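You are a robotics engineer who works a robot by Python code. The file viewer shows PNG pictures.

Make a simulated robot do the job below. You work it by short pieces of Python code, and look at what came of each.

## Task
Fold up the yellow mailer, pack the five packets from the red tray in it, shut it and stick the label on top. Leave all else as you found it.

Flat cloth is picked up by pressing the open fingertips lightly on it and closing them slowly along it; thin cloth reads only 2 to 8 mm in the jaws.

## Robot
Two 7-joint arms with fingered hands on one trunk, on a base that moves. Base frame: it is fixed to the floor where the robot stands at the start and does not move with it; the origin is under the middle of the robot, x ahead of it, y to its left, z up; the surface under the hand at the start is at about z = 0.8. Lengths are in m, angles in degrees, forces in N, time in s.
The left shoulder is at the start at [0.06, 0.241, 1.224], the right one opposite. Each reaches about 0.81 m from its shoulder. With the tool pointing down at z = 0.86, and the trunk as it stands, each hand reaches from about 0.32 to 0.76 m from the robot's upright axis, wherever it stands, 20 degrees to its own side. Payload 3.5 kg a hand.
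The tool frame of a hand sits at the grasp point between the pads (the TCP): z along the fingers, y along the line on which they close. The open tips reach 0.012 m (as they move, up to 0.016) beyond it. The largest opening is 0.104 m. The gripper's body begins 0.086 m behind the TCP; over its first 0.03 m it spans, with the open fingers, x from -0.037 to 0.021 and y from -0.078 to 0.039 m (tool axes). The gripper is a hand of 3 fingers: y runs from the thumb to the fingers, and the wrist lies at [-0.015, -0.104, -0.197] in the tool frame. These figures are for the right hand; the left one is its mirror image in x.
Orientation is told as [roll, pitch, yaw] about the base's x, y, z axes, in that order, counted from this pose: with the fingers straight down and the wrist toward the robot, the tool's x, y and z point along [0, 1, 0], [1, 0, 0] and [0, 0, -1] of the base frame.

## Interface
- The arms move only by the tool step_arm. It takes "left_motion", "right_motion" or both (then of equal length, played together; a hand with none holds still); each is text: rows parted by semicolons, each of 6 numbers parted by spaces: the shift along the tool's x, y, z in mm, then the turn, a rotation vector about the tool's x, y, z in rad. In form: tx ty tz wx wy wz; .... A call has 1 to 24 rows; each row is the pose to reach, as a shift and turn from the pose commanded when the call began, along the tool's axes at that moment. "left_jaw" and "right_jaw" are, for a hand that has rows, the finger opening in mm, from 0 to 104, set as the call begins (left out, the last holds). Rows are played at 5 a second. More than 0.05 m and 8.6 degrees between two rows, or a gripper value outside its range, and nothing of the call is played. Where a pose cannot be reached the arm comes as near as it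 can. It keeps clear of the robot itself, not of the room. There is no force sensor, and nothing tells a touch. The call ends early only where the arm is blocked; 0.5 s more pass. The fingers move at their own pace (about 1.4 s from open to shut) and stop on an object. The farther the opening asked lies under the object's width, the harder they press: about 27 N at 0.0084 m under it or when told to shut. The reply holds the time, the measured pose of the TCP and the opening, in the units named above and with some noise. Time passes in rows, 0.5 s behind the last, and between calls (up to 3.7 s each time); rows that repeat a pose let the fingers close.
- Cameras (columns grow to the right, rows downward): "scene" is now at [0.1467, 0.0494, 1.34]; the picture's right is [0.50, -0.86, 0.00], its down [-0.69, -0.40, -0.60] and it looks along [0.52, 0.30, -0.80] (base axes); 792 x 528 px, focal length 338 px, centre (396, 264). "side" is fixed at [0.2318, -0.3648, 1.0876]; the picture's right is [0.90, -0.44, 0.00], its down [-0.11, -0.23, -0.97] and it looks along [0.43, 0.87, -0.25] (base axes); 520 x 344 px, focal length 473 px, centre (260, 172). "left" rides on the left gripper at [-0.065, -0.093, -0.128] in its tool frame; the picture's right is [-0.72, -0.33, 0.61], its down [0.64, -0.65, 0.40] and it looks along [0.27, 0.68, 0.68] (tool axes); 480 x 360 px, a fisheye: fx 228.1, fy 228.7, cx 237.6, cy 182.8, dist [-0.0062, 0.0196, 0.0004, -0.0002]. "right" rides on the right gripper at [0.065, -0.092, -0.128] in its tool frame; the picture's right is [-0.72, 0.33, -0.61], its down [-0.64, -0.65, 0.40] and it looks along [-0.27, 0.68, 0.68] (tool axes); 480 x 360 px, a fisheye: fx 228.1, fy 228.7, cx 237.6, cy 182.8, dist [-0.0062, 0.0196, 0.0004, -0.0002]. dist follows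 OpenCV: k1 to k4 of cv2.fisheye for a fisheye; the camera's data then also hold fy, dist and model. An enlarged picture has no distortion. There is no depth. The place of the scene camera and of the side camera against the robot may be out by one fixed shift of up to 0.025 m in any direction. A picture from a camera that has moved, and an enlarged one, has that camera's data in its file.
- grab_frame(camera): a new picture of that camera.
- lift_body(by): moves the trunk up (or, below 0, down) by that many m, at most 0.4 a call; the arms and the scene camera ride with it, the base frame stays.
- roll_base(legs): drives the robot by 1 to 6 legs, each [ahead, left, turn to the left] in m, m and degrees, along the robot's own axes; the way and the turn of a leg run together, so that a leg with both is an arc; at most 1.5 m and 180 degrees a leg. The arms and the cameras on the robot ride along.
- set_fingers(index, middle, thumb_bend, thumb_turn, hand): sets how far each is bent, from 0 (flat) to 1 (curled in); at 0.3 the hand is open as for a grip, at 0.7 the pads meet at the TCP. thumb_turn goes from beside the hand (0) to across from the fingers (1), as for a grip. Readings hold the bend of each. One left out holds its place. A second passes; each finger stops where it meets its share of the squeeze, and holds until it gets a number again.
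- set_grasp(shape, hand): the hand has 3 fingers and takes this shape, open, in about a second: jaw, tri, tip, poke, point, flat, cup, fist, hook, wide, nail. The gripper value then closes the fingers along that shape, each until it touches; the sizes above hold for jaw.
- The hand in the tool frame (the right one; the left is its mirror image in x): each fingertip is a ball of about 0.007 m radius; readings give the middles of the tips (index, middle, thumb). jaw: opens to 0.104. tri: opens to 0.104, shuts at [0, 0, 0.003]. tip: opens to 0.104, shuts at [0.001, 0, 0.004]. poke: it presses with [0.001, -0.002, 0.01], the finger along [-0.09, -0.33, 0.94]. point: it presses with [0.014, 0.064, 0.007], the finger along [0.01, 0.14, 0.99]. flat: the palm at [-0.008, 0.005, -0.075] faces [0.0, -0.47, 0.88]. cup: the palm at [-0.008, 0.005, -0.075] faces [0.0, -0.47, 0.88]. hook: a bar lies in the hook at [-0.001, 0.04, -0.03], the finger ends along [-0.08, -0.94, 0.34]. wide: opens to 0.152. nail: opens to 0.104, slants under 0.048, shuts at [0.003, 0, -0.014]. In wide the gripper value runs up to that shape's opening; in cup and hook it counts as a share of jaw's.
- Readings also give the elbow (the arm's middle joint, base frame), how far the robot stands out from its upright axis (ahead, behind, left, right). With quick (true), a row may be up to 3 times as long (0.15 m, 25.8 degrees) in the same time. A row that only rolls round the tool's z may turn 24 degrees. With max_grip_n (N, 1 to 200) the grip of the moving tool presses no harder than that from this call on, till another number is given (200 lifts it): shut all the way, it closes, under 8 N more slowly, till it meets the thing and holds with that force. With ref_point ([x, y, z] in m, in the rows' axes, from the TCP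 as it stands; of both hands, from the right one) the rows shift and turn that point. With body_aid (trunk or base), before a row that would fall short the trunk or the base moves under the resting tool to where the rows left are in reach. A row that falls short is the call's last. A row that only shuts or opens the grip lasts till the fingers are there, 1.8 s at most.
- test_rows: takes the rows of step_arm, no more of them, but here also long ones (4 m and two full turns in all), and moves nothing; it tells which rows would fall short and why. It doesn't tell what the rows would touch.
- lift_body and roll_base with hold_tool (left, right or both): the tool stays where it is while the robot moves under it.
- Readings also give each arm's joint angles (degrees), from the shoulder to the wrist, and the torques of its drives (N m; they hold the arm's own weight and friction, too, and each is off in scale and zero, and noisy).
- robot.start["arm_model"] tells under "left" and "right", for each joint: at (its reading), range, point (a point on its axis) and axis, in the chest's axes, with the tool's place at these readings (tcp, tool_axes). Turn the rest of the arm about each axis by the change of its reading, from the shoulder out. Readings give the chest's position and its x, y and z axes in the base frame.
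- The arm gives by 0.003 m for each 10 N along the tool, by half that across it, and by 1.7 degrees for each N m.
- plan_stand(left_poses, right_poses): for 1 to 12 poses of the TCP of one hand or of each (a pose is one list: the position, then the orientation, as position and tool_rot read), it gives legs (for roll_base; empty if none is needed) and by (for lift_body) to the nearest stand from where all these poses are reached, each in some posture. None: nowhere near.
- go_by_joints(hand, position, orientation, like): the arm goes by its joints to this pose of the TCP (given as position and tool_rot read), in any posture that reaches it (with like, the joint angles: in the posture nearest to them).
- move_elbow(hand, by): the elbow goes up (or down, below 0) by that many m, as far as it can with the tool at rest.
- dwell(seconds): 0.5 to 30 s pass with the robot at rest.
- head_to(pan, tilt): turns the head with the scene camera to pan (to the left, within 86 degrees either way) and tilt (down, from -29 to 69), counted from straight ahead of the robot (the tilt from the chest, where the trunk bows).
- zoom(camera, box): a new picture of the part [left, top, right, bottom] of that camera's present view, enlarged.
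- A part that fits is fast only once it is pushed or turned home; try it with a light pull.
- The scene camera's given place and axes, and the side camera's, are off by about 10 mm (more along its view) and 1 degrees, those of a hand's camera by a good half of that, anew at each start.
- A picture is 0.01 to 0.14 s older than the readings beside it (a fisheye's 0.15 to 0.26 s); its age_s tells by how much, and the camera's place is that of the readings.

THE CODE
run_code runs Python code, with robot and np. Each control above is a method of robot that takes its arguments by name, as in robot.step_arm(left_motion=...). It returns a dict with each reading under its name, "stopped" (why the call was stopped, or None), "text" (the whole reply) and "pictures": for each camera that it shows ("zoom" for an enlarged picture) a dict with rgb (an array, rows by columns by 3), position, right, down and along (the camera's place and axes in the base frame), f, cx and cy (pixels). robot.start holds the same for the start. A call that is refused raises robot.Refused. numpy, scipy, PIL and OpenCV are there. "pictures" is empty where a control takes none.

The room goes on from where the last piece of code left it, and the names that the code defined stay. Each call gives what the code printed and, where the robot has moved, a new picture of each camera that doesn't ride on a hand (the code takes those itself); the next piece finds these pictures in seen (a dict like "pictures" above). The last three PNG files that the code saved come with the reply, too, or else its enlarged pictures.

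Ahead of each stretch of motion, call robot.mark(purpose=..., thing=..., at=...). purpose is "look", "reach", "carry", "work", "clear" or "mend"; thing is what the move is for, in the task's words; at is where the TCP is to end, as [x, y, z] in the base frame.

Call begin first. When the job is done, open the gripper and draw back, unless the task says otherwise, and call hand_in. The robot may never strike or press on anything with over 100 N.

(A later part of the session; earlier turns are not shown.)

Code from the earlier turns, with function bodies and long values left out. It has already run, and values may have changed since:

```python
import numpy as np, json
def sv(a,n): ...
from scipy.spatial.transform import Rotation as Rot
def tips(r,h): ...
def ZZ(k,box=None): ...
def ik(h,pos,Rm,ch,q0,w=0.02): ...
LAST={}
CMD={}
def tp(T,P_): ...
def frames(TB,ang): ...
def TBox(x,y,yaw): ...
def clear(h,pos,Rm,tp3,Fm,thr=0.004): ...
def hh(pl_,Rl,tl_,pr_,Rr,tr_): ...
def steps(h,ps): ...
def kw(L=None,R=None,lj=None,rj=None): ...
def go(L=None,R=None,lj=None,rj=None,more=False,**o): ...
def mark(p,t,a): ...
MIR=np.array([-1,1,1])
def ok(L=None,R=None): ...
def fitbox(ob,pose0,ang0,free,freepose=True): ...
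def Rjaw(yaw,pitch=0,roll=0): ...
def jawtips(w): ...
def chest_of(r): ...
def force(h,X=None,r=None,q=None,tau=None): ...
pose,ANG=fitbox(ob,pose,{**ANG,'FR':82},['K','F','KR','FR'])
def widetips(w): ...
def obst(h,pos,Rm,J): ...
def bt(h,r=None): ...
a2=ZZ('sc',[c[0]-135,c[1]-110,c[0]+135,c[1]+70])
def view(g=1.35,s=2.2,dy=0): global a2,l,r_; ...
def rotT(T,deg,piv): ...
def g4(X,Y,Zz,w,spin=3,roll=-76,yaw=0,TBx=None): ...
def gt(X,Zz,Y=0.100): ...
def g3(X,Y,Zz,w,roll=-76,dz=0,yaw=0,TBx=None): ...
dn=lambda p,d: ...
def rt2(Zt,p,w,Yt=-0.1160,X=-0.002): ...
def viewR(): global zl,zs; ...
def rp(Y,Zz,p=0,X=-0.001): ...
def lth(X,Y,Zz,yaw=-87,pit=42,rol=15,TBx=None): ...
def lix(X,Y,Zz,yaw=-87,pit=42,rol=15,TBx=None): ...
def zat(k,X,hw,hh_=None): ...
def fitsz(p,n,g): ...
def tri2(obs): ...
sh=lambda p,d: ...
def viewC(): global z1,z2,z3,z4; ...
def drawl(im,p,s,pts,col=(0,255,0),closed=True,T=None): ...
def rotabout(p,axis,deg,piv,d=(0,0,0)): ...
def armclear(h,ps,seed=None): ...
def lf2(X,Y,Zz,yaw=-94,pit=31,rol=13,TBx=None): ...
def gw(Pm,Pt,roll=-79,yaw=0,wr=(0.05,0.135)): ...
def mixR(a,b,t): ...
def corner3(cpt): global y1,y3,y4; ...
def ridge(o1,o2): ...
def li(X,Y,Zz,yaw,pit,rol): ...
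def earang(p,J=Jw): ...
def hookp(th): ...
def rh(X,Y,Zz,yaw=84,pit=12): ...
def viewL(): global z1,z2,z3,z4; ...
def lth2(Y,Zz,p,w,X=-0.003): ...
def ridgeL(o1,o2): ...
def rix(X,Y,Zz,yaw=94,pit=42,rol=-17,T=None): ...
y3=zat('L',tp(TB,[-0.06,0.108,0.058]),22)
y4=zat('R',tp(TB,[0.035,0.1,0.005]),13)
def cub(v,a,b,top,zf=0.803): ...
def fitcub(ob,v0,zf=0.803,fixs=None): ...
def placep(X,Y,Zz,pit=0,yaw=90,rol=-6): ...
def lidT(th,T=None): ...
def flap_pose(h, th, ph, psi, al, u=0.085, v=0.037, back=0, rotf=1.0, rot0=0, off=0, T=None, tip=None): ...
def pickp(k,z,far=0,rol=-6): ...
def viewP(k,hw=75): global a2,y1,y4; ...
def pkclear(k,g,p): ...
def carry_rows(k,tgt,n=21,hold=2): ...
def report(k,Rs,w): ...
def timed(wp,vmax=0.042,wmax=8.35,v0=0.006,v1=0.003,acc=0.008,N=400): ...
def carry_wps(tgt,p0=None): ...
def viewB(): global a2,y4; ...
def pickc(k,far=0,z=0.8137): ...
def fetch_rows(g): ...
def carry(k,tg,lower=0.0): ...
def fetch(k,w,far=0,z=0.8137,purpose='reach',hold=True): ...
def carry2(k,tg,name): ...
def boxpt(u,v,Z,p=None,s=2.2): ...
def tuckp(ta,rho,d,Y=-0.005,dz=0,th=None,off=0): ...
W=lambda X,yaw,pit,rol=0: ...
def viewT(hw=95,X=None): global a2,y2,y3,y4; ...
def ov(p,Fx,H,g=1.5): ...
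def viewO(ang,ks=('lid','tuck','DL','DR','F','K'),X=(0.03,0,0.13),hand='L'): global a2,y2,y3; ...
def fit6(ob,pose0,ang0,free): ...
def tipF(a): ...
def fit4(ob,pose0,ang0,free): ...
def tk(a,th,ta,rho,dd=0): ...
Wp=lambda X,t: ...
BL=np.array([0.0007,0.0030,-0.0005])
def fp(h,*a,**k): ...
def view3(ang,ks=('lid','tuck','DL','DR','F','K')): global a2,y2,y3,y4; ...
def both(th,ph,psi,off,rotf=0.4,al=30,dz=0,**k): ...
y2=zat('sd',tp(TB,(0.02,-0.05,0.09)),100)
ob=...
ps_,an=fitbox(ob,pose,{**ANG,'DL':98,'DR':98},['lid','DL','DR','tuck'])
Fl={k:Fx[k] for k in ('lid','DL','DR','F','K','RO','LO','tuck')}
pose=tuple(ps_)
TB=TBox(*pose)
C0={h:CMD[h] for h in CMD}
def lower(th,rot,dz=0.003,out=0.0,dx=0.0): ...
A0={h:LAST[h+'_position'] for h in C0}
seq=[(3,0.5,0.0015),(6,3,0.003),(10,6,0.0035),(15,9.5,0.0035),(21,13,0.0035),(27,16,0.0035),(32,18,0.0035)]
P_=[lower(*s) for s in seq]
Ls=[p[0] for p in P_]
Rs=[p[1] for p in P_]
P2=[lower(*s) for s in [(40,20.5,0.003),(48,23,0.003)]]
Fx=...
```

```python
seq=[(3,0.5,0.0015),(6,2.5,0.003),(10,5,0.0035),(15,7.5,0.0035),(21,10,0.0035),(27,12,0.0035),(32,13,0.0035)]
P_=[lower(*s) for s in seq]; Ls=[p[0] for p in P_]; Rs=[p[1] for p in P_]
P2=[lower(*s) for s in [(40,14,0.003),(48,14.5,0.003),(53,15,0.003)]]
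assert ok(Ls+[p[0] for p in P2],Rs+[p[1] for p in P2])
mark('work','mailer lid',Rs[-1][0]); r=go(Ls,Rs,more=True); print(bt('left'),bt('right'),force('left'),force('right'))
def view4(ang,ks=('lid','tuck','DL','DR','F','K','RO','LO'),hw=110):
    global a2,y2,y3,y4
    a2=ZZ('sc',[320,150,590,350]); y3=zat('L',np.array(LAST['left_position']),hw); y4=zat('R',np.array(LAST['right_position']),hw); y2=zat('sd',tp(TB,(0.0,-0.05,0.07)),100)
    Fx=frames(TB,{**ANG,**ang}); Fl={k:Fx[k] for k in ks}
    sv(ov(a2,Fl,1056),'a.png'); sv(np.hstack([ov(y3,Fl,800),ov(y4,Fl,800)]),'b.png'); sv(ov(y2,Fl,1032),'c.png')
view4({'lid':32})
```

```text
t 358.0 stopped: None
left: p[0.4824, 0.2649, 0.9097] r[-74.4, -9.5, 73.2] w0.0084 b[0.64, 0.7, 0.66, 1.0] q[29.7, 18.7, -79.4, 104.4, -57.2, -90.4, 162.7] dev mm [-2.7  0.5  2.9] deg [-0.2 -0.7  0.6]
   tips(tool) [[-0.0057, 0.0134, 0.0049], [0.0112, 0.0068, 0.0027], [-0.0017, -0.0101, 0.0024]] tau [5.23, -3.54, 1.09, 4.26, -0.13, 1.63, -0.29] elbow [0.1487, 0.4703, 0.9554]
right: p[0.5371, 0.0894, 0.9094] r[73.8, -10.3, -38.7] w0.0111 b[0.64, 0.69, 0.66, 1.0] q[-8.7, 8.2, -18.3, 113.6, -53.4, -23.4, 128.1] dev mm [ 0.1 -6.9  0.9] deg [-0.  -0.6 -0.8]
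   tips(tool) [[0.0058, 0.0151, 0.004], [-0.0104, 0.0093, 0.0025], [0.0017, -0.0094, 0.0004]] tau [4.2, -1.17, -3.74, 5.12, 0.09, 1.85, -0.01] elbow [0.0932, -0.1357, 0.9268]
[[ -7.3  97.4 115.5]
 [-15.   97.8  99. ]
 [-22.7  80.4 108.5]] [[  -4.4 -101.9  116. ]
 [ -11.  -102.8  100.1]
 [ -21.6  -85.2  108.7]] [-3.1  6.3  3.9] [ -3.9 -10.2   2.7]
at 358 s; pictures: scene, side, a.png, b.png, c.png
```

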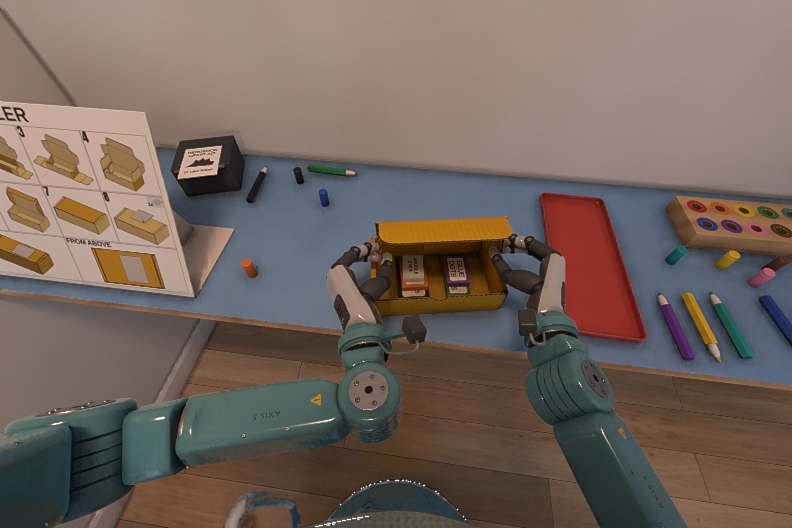

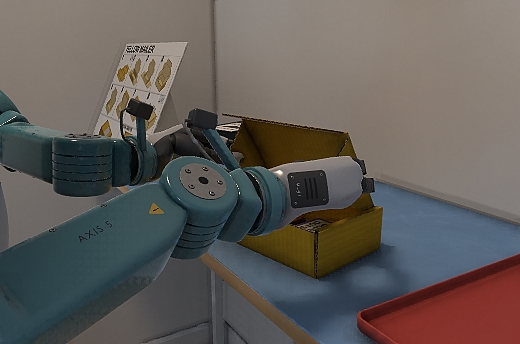

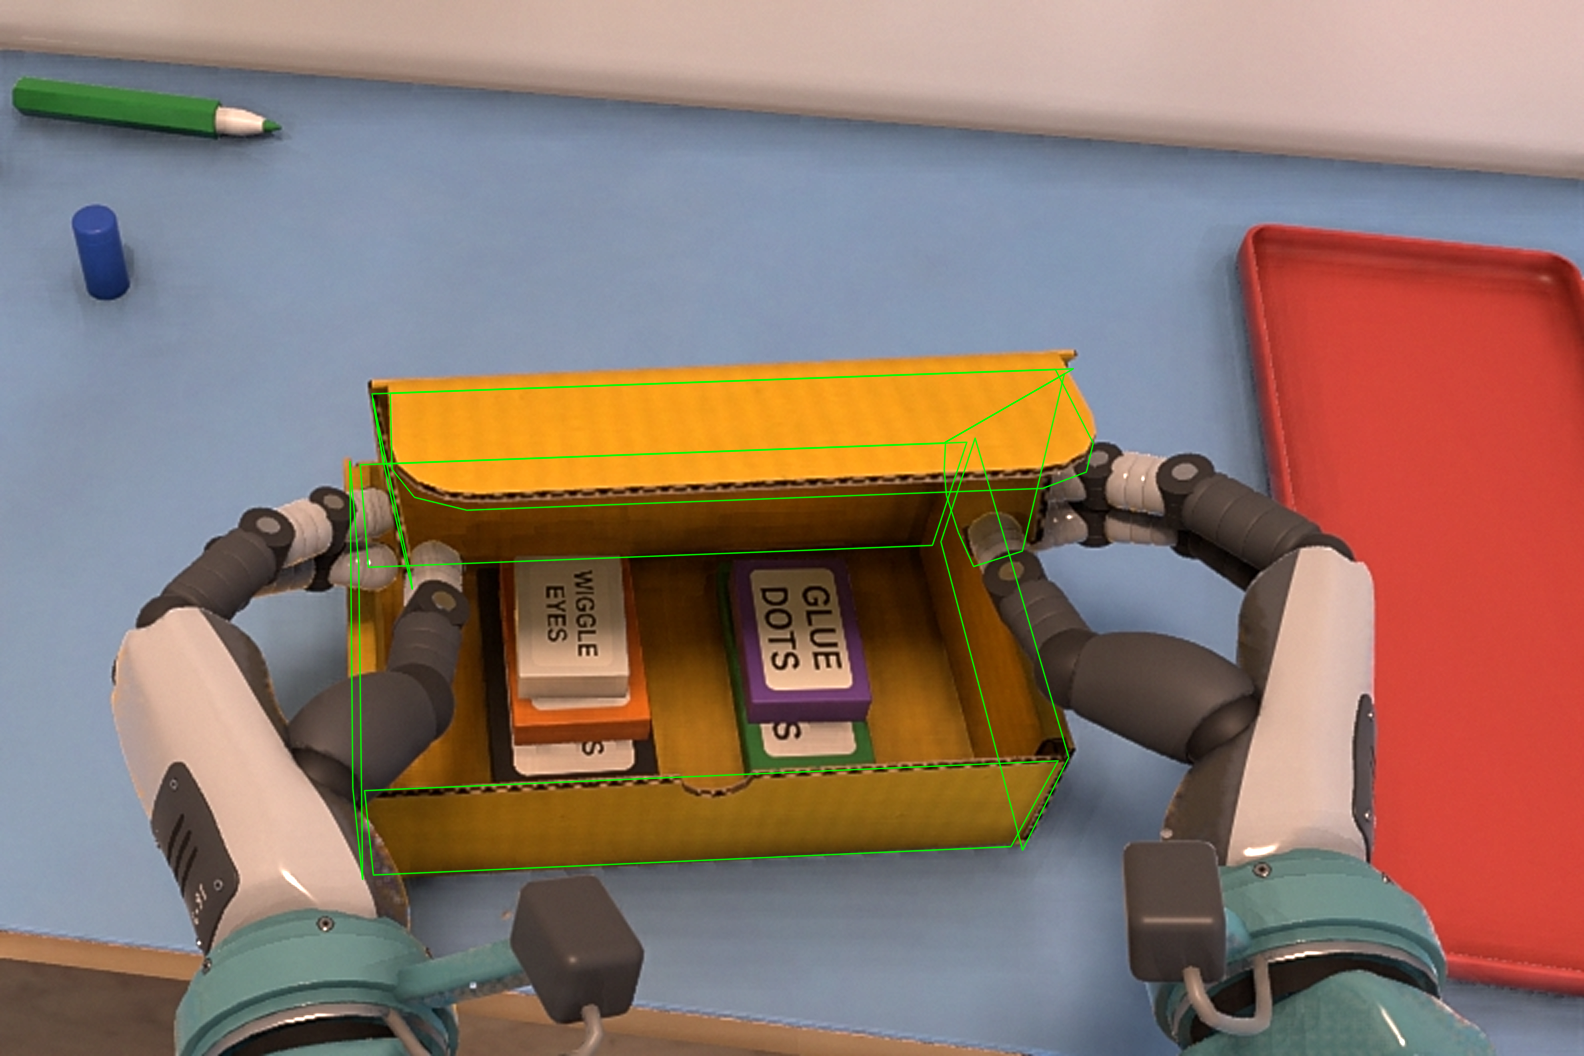

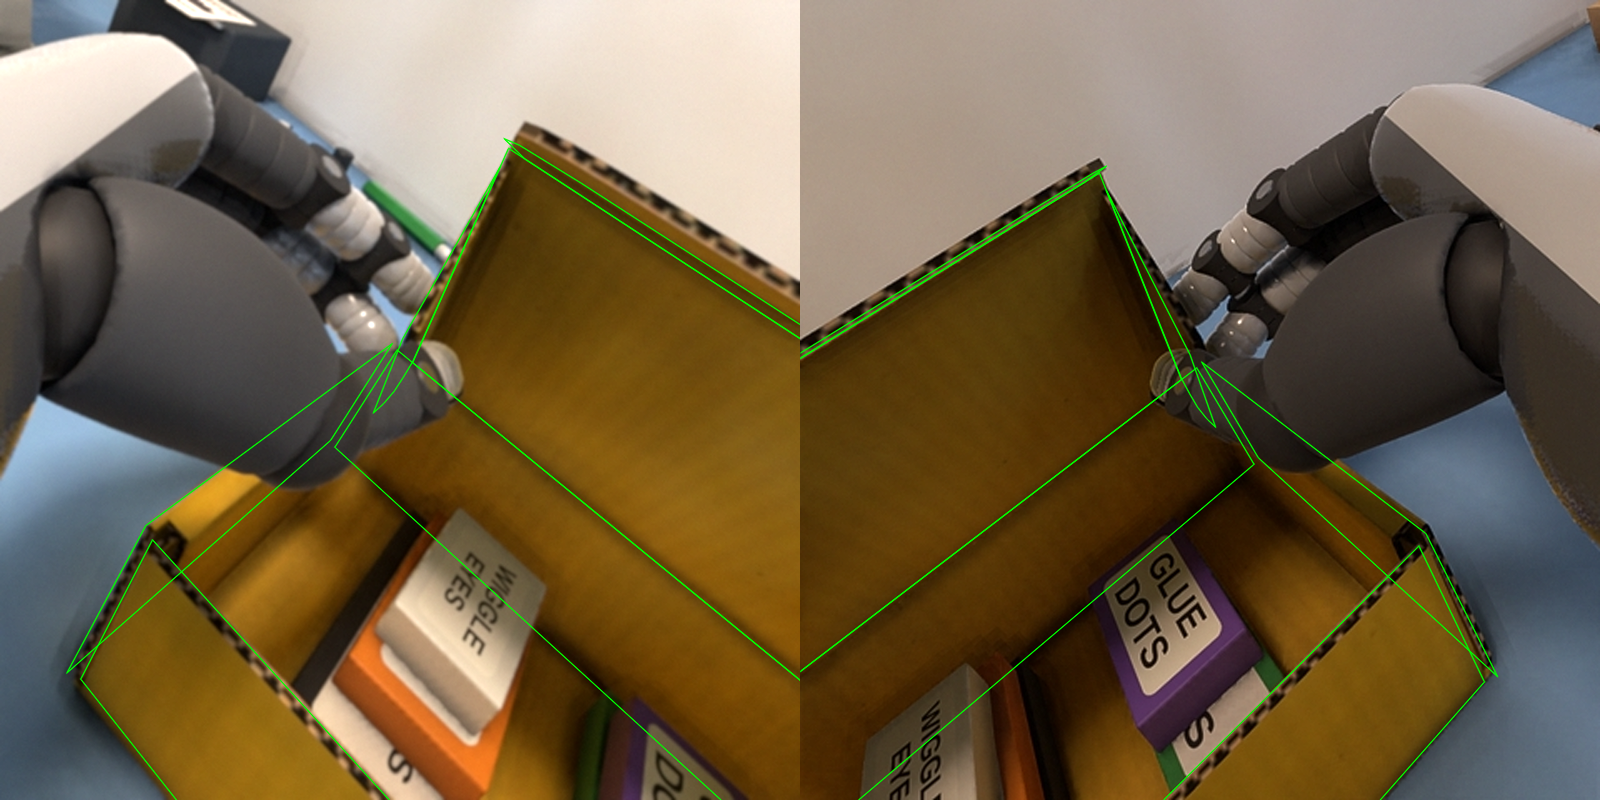

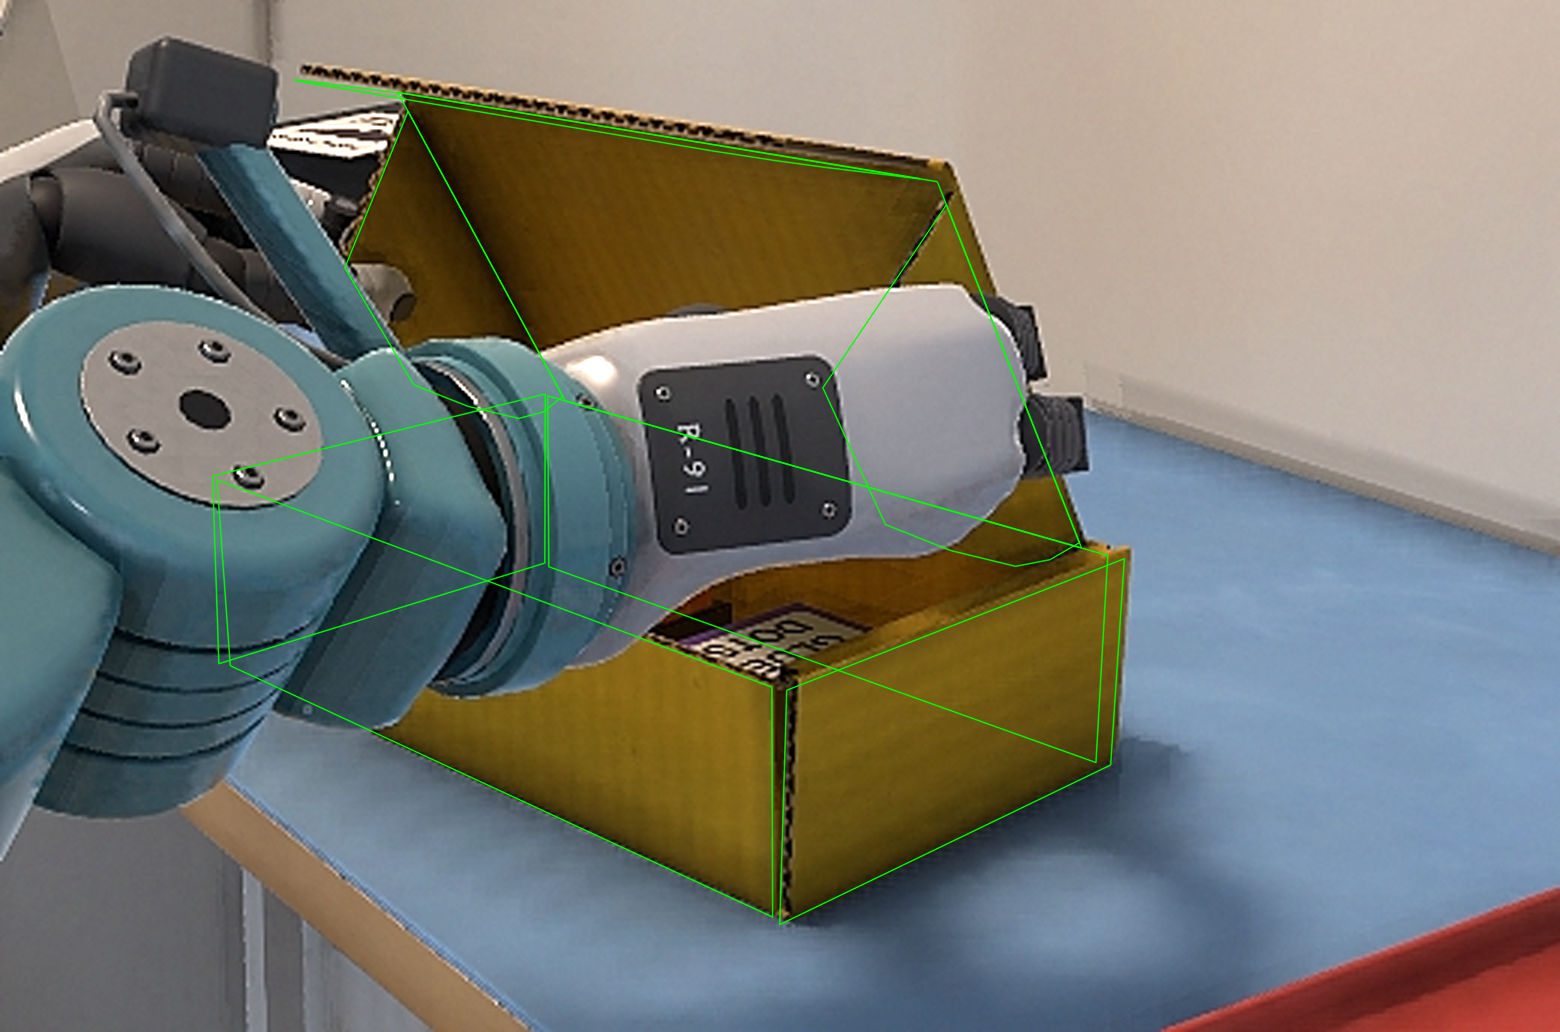

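```python
for s in [(40,14,0.003),(48,14.5,0.003),(53,14.5,0.003),(57,14.5,0.003),(53,11,0.003),(57,10,0.003)]:
    a,b=lower(*s); Fx=frames(TB,{**ANG,'lid':s[0]-2,'DL':96,'DR':96})
    a_=(a[0]+np.array(LAST['left_position'])-CMD['left'][0],a[1]); b_=(b[0]+np.array(LAST['right_position'])-CMD['right'][0],b[1])
    print(s,'L',[c_ for c_ in clear('left',*a_,np.array(LAST['left_fingertips'])*MIR,Fx,0.012) if not c_.startswith('DL')],'\n    R',[c_ for c_ in clear('right',*b_,np.array(LAST['right_fingertips']),Fx,0.012) if not c_.startswith('DR')])
```

```text
(40, 14, 0.003) L [] 
    R []
(48, 14.5, 0.003) L ['LO/middle:11', 'LS/middle:10', 'LI/middle:10'] 
    R ['RO/middle:11', 'RS/middle:10', 'RI/middle:11']
(53, 14.5, 0.003) L ['FL/middle:6', 'LO/middle:4', 'LS/middle:2', 'LI/middle:2'] 
    R ['FR/middle:7', 'RO/middle:4', 'RS/middle:3', 'RI/middle:3']
(57, 14.5, 0.003) L ['F/thumb:11', 'FL/middle:-1', 'LO/middle:-2', 'LS/middle:-4', 'LI/middle:-4'] 
    R ['F/thumb:11', 'FR/middle:0', 'RO/middle:-2', 'RS/middle:-4', 'RS/thumb:12', 'RI/middle:-3', 'RI/thumb:12']
(53, 11, 0.003) L ['FL/middle:6', 'LO/middle:4', 'LS/middle:2', 'LI/middle:2'] 
    R ['FR/middle:6', 'RO/middle:4', 'RS/middle:3', 'RI/middle:3']
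(57, 10, 0.003) L ['FL/middle:-1', 'LO/middle:-2', 'LS/index:12', 'LS/middle:-4', 'LI/index:12', 'LI/middle:-4'] 
    R ['FR/middle:-0', 'RO/middle:-2', 'RS/index:12', 'RS/middle:-4', 'RI/index:12', 'RI/middle:-3']
at 358 s; pictures: none, as the robot has not moved
```

```python
seq=[(36,13.4,0.0035),(42,14,0.0033),(47.5,14.3,0.003),(51.5,14.5,0.003),(53,14.5,0.003)]
P_=[lower(*s) for s in seq]; Ls=[p[0] for p in P_]; Rs=[p[1] for p in P_]
assert ok(Ls,Rs)
mark('work','mailer lid',Rs[-1][0]); r=go(Ls,Rs,more=True); print(bt('left'),bt('right'),force('left'),force('right'))
view4({'lid':51,'DL':96,'DR':96})
```

```text
t 359.5 stopped: None
left: p[0.47, 0.2577, 0.878] r[-74.9, -10.1, 72.3] w0.0086 b[0.67, 0.68, 0.67, 1.0] q[27.3, 17.8, -81.6, 98.5, -61.1, -88.8, 168.2] dev mm [-1.7 -2.7  1.7] deg [-0.2  0.1 -0.4]
   tips(tool) [[-0.0058, 0.0119, 0.0046], [0.0108, 0.0111, 0.003], [0.0004, -0.0111, 0.0029]] tau [6.74, -2.27, 2.89, 5.58, -1.19, 0.23, -0.04] elbow [0.1377, 0.4622, 0.9493]
right: p[0.5251, 0.0884, 0.8789] r[74.9, -10.9, -38.4] w0.0083 b[0.69, 0.7, 0.66, 1.0] q[-12.5, 2.3, -13.6, 108.1, -72.8, -13.2, 143.4] dev mm [ 1.5 -3.9  0.9] deg [ 0.  -0.3 -0.3]
   tips(tool) [[0.0061, 0.01, 0.0027], [-0.0121, 0.006, 0.0039], [0.0022, -0.0078, 0.001]] tau [3.03, -0.64, -1.59, 3.5, -0.18, 0.65, 0.0] elbow [0.0694, -0.1138, 0.9298]
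[[-22.3  92.7  83.9]
 [-26.   97.6  68.4]
 [-37.2  76.6  74.4]] [[-20.2 -95.8  85.4]
 [-23.4 -97.4  67.1]
 [-32.1 -83.6  78.8]] [-0.2  1.3 -1.7] [-7.  -5.9  5.7]
at 360 s; pictures: scene, side, a.png, b.png, c.png
```

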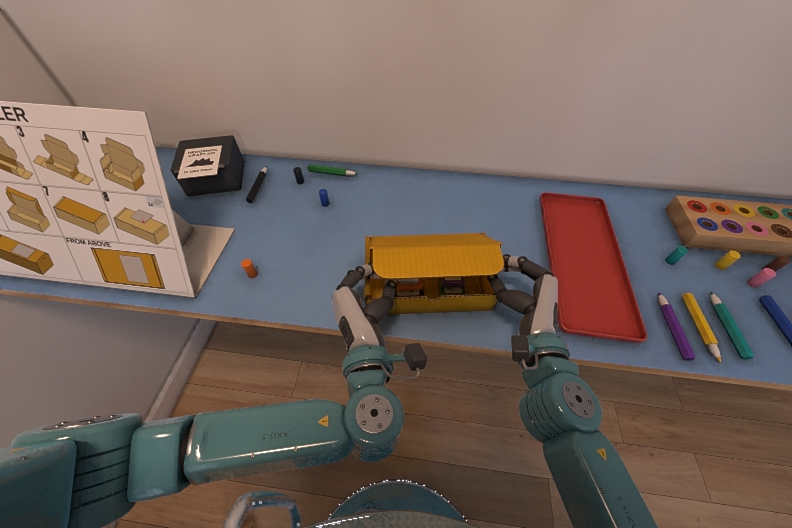

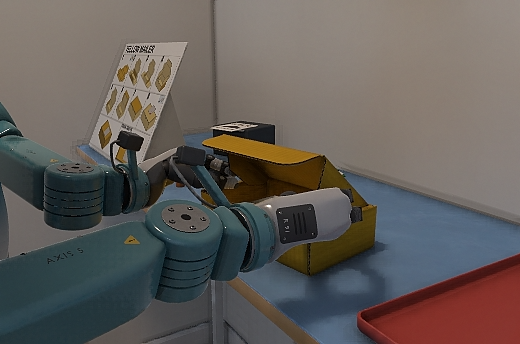

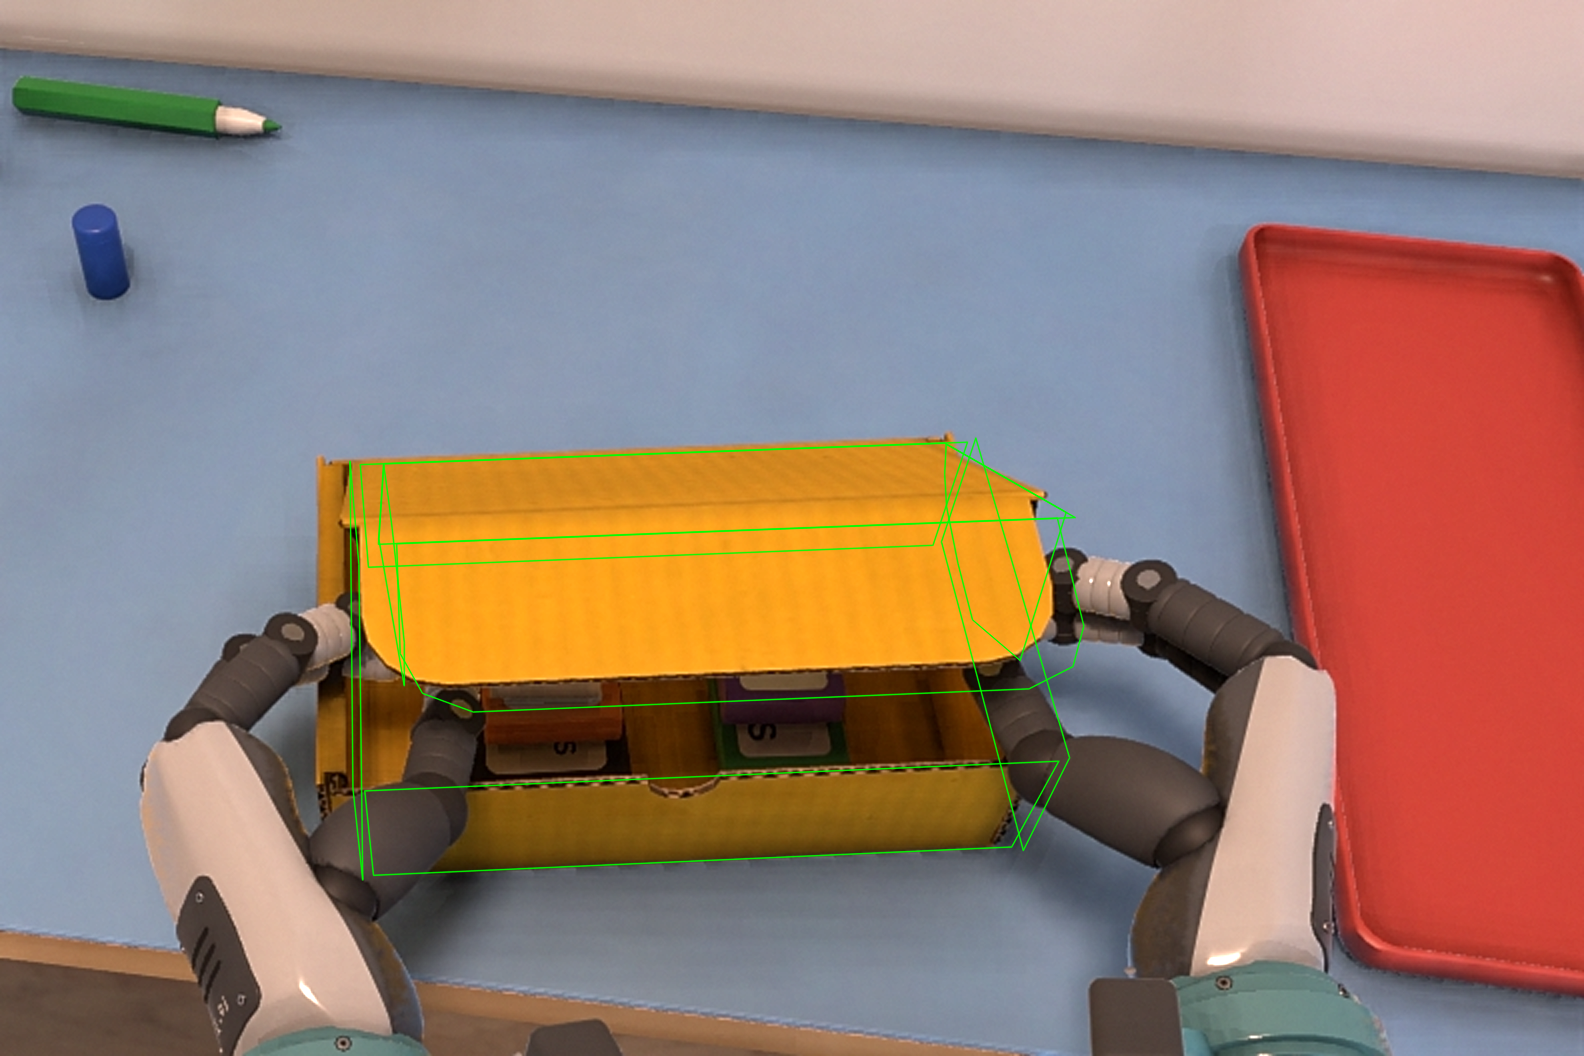

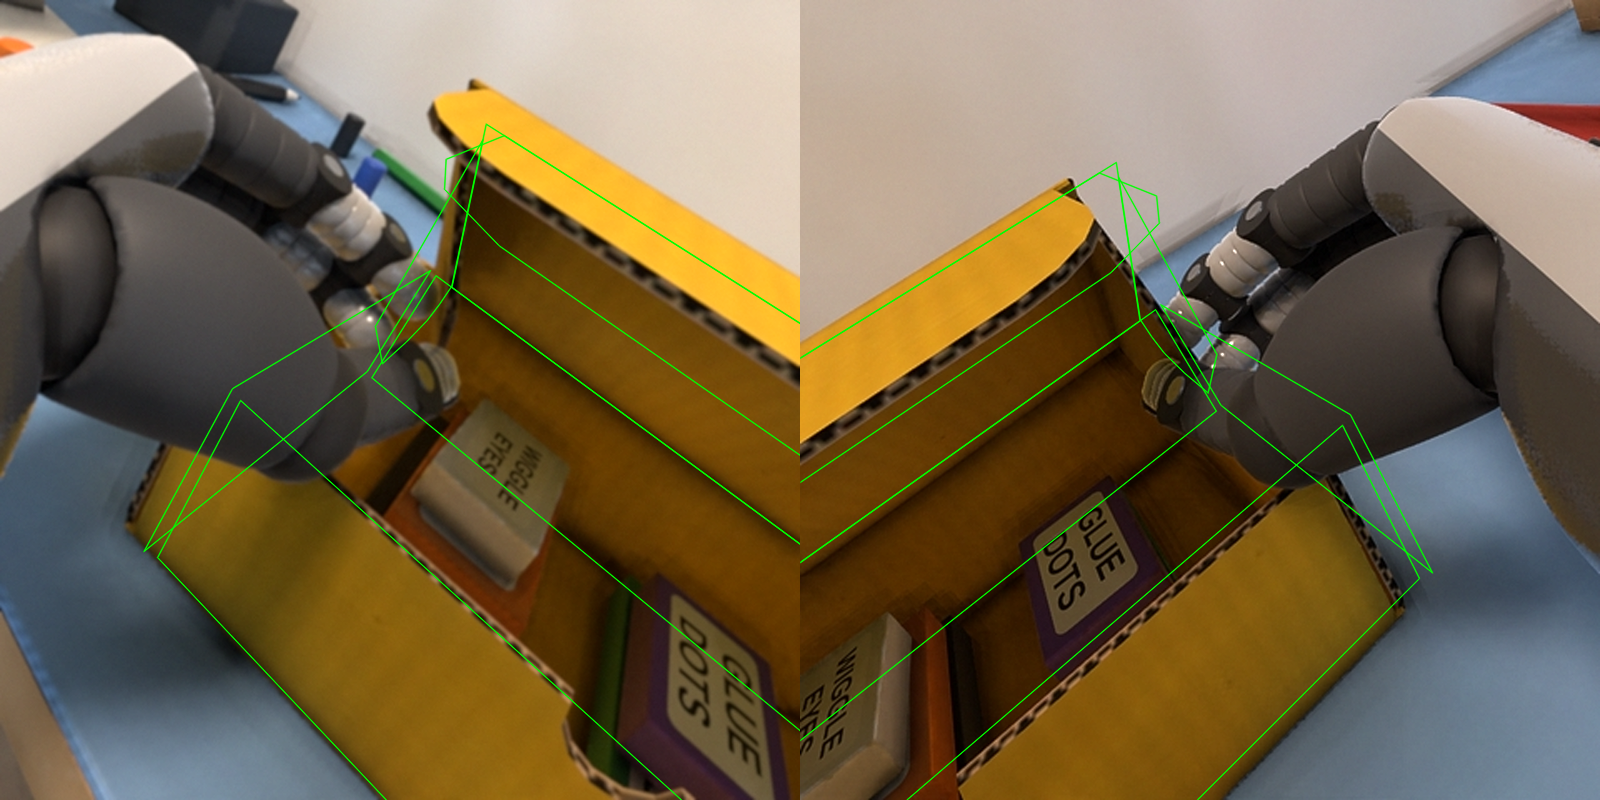

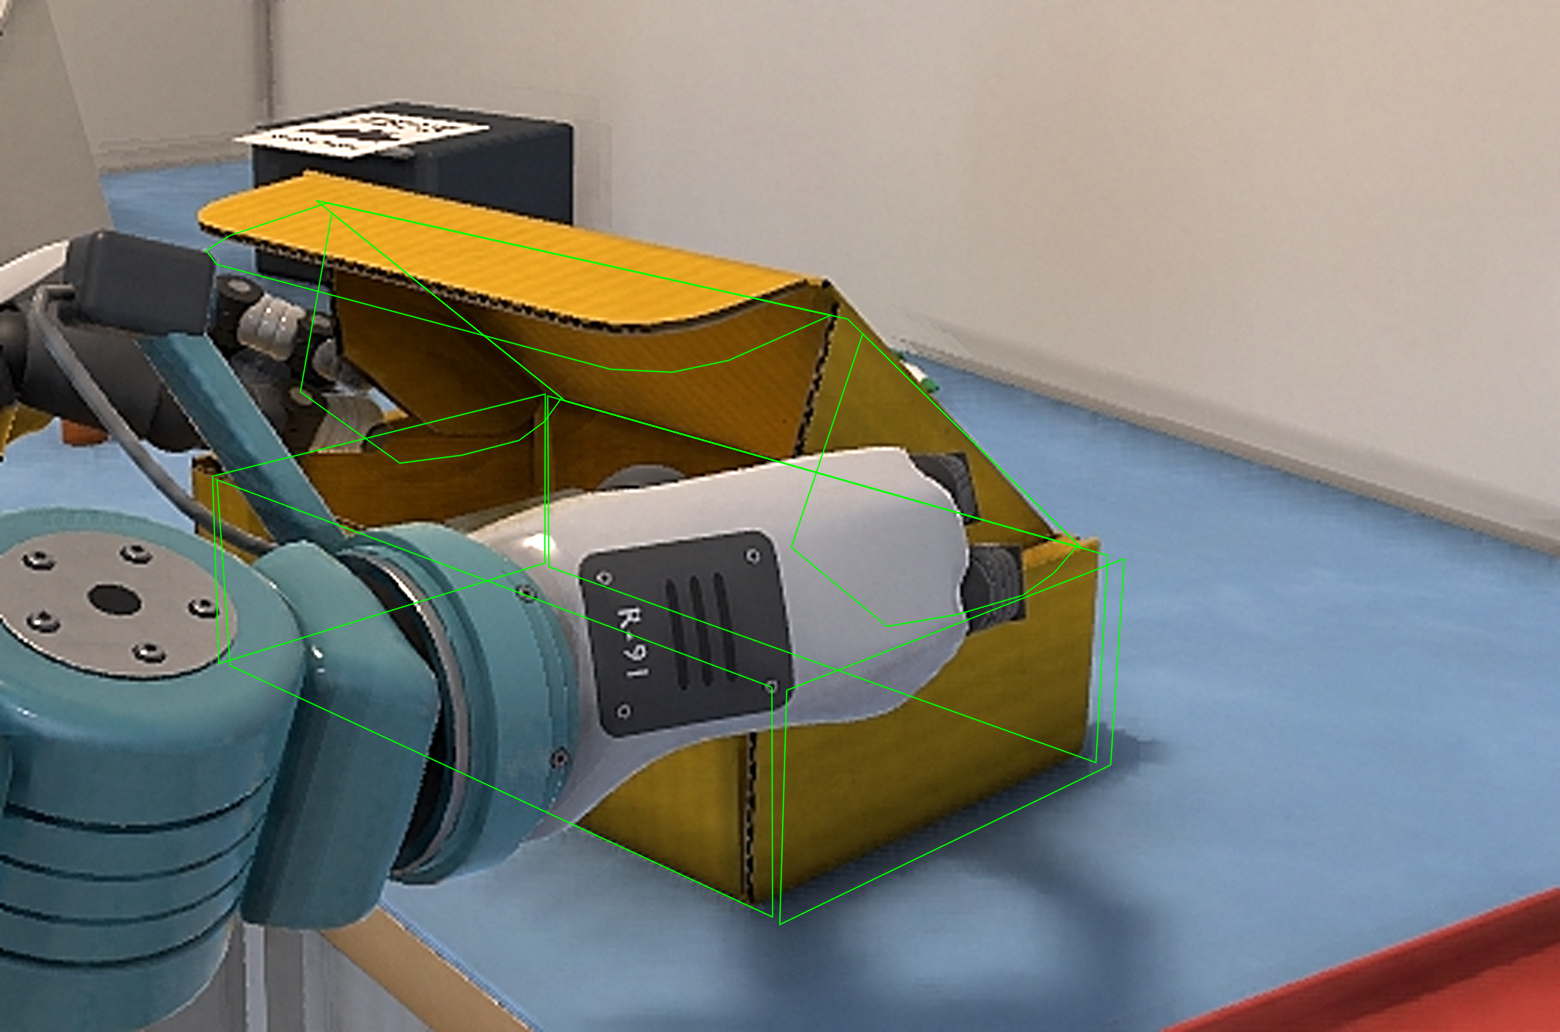

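```python
s2=1032/y2['rgb'].shape[0]
ob=[(a2,2,318,458,'LO',(0.0585,-0.065,-0.0015)),(a2,2,950,434,'RO',(0.0585,0.065,-0.0015)),(a2,2,340,523,'lid',(0.124,0.098,0)),(a2,2,1046,494,'lid',(0.124,-0.098,0)),(a2,2,683,795,'F',(0.047,0,0)),(a2,2,318,786,'LO',(0.0585,0.065,-0.0015)),
(a2,2,435,682,'tuck',(0.052,0.073,0)),(y2,s2,830,284,'lid',(0.124,-0.098,0)),(y2,s2,1099,542,'RO',(0.0585,0.065,-0.0015)),(y2,s2,1087,746,'RO',(-0.001,0.065,-0.0015)),(y2,s2,752,904,'RO',(-0.001,-0.065,-0.0015)),(y2,s2,305,173,'lid',(0.124,0.098,-0.0015)),
(y2,s2,620,328,'tuck',(0.052,-0.073,0)),(y2,s2,340,355,'DL',(0.0485,-0.1,0)),(y2,s2,428,428,'DL',(0.0485,-0.054,0))]
ps_,an=fitbox(ob,pose,{**ANG,'lid':47,'DL':92,'DR':92},['lid','tuck','DL'])
Fx=frames(TBox(*ps_),an)
for h,k in (('left','DL'),('right','DR')):
    iF=np.linalg.inv(Fx[k]); print(h,np.round([(iF@np.r_[t,1])[:3]*1000 for t in tips(LAST,h)],1).tolist())
z1=zat('sd',tp(TBox(*ps_),(0,0.095,0.075)),45); z2=zat('L',tp(TBox(*ps_),(0,0.095,0.075)),60); z3=zat('R',tp(TBox(*ps_),(0,-0.095,0.075)),60); z4=zat('R',tp(TBox(*ps_),(0.0,0.095,0.075)),50)
sv(np.hstack([fitsz(z1,800,2.3)[:,200:1100],fitsz(z4,800,2.3)]),'a.png'); sv(np.hstack([fitsz(z2,800,2.0),fitsz(z3,800,2.2)]),'b.png')
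```

```text
pose [ 0.5245  0.1932 17.0849] {'F': 87.5, 'FR': 91.0, 'FL': 91.0, 'K': 90.7, 'lid': 47.7, 'DR': 92.0, 'KR': 91.0, 'KL': 91.0, 'RO': 90.0, 'RS': 90.0, 'RI': 90.0, 'DL': 120.9, 'LO': 90.0, 'LS': 90.0, 'LI': 90.0, 'tuck': 48.2} res [1.4 0.7 1.1 1.7 1.5 0.8 0.9 2.  0.3 2.9 2.9 1.1 4.3 0.4 3. ]
left [[39.2, -80.0, -8.0], [48.7, -72.5, -19.4], [62.0, -85.0, -3.1]]
right [[36.1, 80.8, -10.1], [51.9, 71.1, -12.2], [49.3, 85.2, 1.9]]
at 360 s; pictures: a.png, b.png
```

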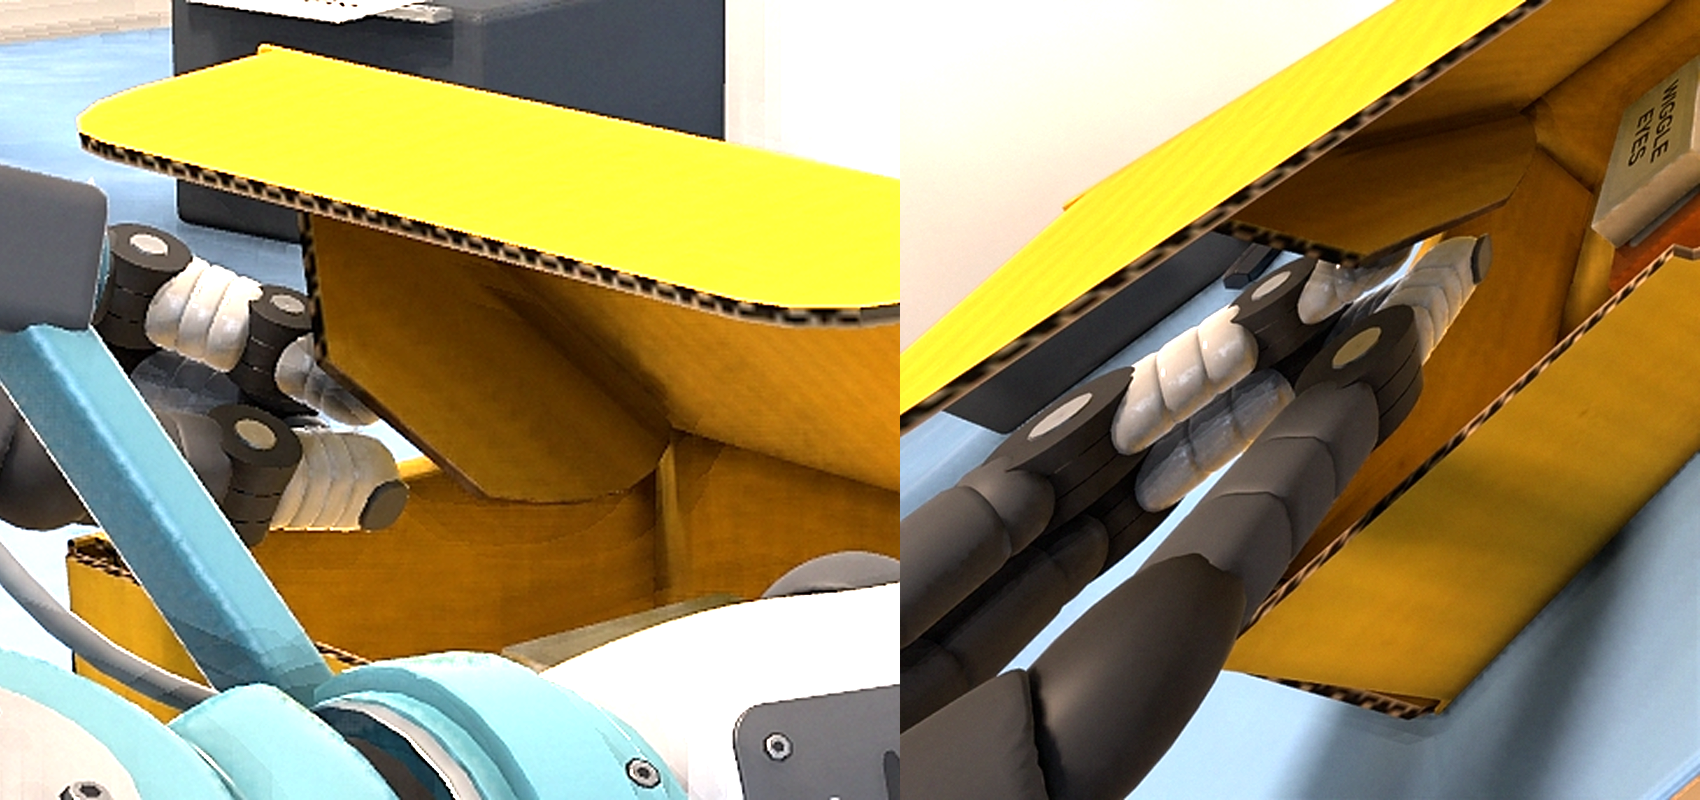

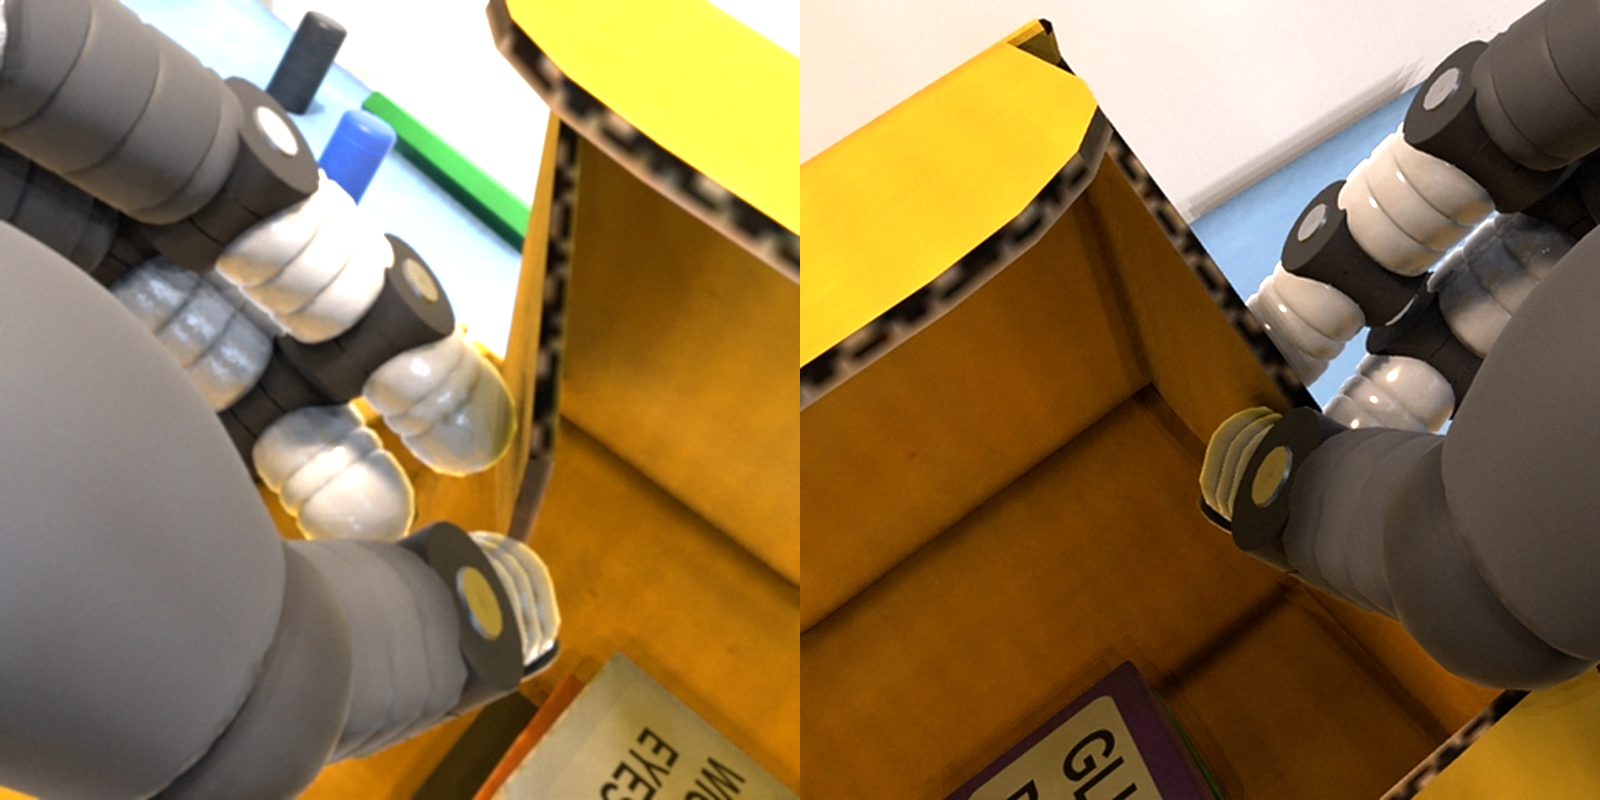

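```python
pose=tuple(ps_); TB=TBox(*pose); iT=np.linalg.inv(TB); ANG.update(lid=47.7,DL=92,DR=93,tuck=48)
Fm=frames(TB,ANG); Fw={k:v for k,v in Fm.items() if k!='base'}
WW=0.044; TW=widetips(WW)*MIR; FO=(TW[0]+TW[1])/2; FO[0]=0; TO=TW[2]
def wedge(th,pit,u,gap=0.0,Y=0.0):
    P=tp(frames(TB,{**ANG,'lid':th})['lid'],[u,Y,-(0.008+gap)]); Rw=TB[:3,:3]@Rjaw(0,pit,0)
    return (P-Rw@FO+BL,Rw)
def tuck_from(ps,th,tip=TO,r=0.008):
    X=ps[0]-BL+ps[1]@tip; l=(np.linalg.inv(frames(TB,{**ANG,'lid':th})['lid'])@np.r_[X,1])[:3]; a,b=l[0]-0.124,l[2]; D=np.hypot(a,b)
    ta=np.degrees(np.arctan2(b,a)+np.arcsin(r/D)); d=np.sqrt(D*D-r*r)
    tipX=(iT@np.r_[tp(frames(TB,{**ANG,'lid':th,'tuck':ta})['tuck'],[0.052,0,0]),1])[:3]
    return round(ta,1),round(d*1000,1),np.round(tipX[[0,2]]*1000,1).tolist(),np.round((iT@np.r_[X,1])[[0,2]]*1000,1).tolist()
ch=chest_of(LAST)
for th,pit,u in ((48,-12,0.103),(48,-5,0.101),(48,0,0.1),(54,5,0.099),(60,14,0.097),(61,24,0.094),(62,32,0.092),(66,35,0.091),(70,37,0.091)):
    p=wedge(th,pit,u); q,err,mg,el=ik('left',*p,ch,[60,30,-60,100,0,-90,90])
    print((th,pit,u),tuck_from(p,th),np.round(q),round(err,3),np.round(el,2),hh(*p,widetips(WW),*CMD['right'],jawtips(0.007)))
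```

```text
(48, -12, 0.103) (np.float64(45.1), np.float64(36.7), [-82.2, 137.4], [-67.5, 146.4]) [ 92.   7. -97.  94.  60. -85.  97.] 0.0 [0.34 0.44 1.2 ] (90, np.str_('index'), np.str_('thumb'))
(48, -5, 0.101) (np.float64(58.4), np.float64(36.1), [-80.1, 125.5], [-67.2, 137.9]) [ 90.   7. -98.  99.  51. -88. 102.] 0.0 [0.34 0.44 1.19] (90, np.str_('index'), np.str_('thumb'))
(48, 0, 0.1) (np.float64(67.3), np.float64(36.6), [-77.1, 118.1], [-66.7, 132.0]) [ 88.   7. -98. 101.  43. -91. 104.] 0.0 [0.33 0.44 1.17] (84, np.str_('cam'), np.str_('cam'))
(54, 5, 0.099) (np.float64(67.3), np.float64(35.7), [-82.5, 103.1], [-72.9, 118.5]) [ 81.   6. -96. 104.  32. -97. 104.] 0.0 [0.33 0.44 1.14] (59, np.str_('cam'), np.str_('cam'))
(60, 14, 0.097) (np.float64(74.7), np.float64(35.6), [-81.9, 82.7], [-76.0, 100.0]) [ 28.  -6. -56. 106. -30. -96.  54.] 0.0 [0.18 0.35 0.95] (22, np.str_('cam'), np.str_('cam'))
(61, 24, 0.094) (np.float64(91.0), np.float64(38.5), [-70.2, 71.6], [-71.1, 87.2]) [ 21.  -5. -57. 105. -44. -86.  56.] 0.0 [0.14 0.34 0.94] (-11, np.str_('cam'), np.str_('cam'))
(62, 32, 0.092) (np.float64(101.6), np.float64(42.1), [-61.4, 65.8], [-66.4, 77.5]) [ 18.  -3. -60. 103. -53. -79.  62.] 0.0 [0.12 0.35 0.93] (-28, np.str_('cam'), np.str_('cam'))
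(66, 35, 0.091) (np.float64(102.0), np.float64(41.5), [-61.3, 57.1], [-67.1, 68.9]) [ 17.  -3. -61. 101. -57. -77.  66.] 0.0 [0.12 0.35 0.93] (-16, np.str_('cam'), np.str_('cam'))
(70, 37, 0.091) (np.float64(99.9), np.float64(40.3), [-62.7, 48.7], [-68.7, 61.5]) [ 16.  -2. -62.  99. -61. -75.  69.] 0.0 [0.11 0.35 0.93] (-8, np.str_('cam'), np.str_('cam'))
at 360 s; pictures: none, as the robot has not moved
```

```python
p0=CMD['left']; g=wedge(47.7,-8,0.101,gap=-0.001); print(np.round((iT@np.r_[p0[0],1])[:3],4),tuck_from(g,47.7))
Wp=lambda X,t:(tp(TB,X)+BL,mixR(p0[1],g[1],t))
wp=[p0,sh(p0,(-0.010,0.022,0.009)),Wp((-0.052,0.134,0.106),0.10),Wp((-0.056,0.150,0.165),0.45),Wp((-0.044,0.075,0.187),0.82),Wp((-0.034,0.006,0.166),0.99),g]
Ls=timed(wp,acc=0.009); print(len(Ls),steps('left',Ls))
for i,a in enumerate(Ls):
    a_=(a[0]-BL,a[1]); w=min(0.044,0.009+0.015*(i+2))
    print(i,np.round((iT@np.r_[a_[0],1])[:3]*1000),clear('left',*a_,widetips(w),Fw,0.006),hh(*a,widetips(w),*CMD['right'],jawtips(0.007))[0],min(obst('left',*a,widetips(w)).values()))
print(robot.test_rows(**kw(Ls,None))['text'])
```

```text
[-0.0308  0.0797  0.0758] (np.float64(55.2), np.float64(36.3), [-80.5, 129.1], [-67.1, 140.6])
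17 (34, np.float64(8.3))
0 [-36.  84.  79.] ['DL/index:-2', 'DL/middle:3', 'LO/middle:5', 'LS/middle:5'] 81 178
1 [-42.  97.  85.] [] 95 168
2 [-48. 119.  95.] [] 120 158
3 [-53. 136. 110.] [] 143 155
4 [-54. 143. 128.] [] 159 164
5 [-55. 147. 145.] [] 173 175
6 [-56. 150. 159.] [] 185 186
7 [-56. 149. 168.] [] 191 194
8 [-54. 138. 176.] [] 188 207
9 [-51. 117. 182.] [] 179 226
10 [-47.  93. 186.] [] 166 247
11 [-42.  66. 186.] [] 149 269
12 [-37.  34. 180.] [] 130 282
13 [-34.  11. 170.] [] 116 287
14 [-35.   3. 157.] [] 102 285
15 [-36.   0. 145.] ['lid/index:3', 'lid/middle:3', 'tuck/thumb:0'] 93 282
16 [-37.  -0. 139.] ['lid/index:-1', 'lid/middle:-2', 'tuck/thumb:-5'] 89 280
every row is in reach
left fingertips at the last pose, as now bent (base frame): [[0.502, 0.181, 0.934], [0.496, 0.197, 0.936], [0.477, 0.18, 0.939]]
at 360 s; pictures: scene, side
```

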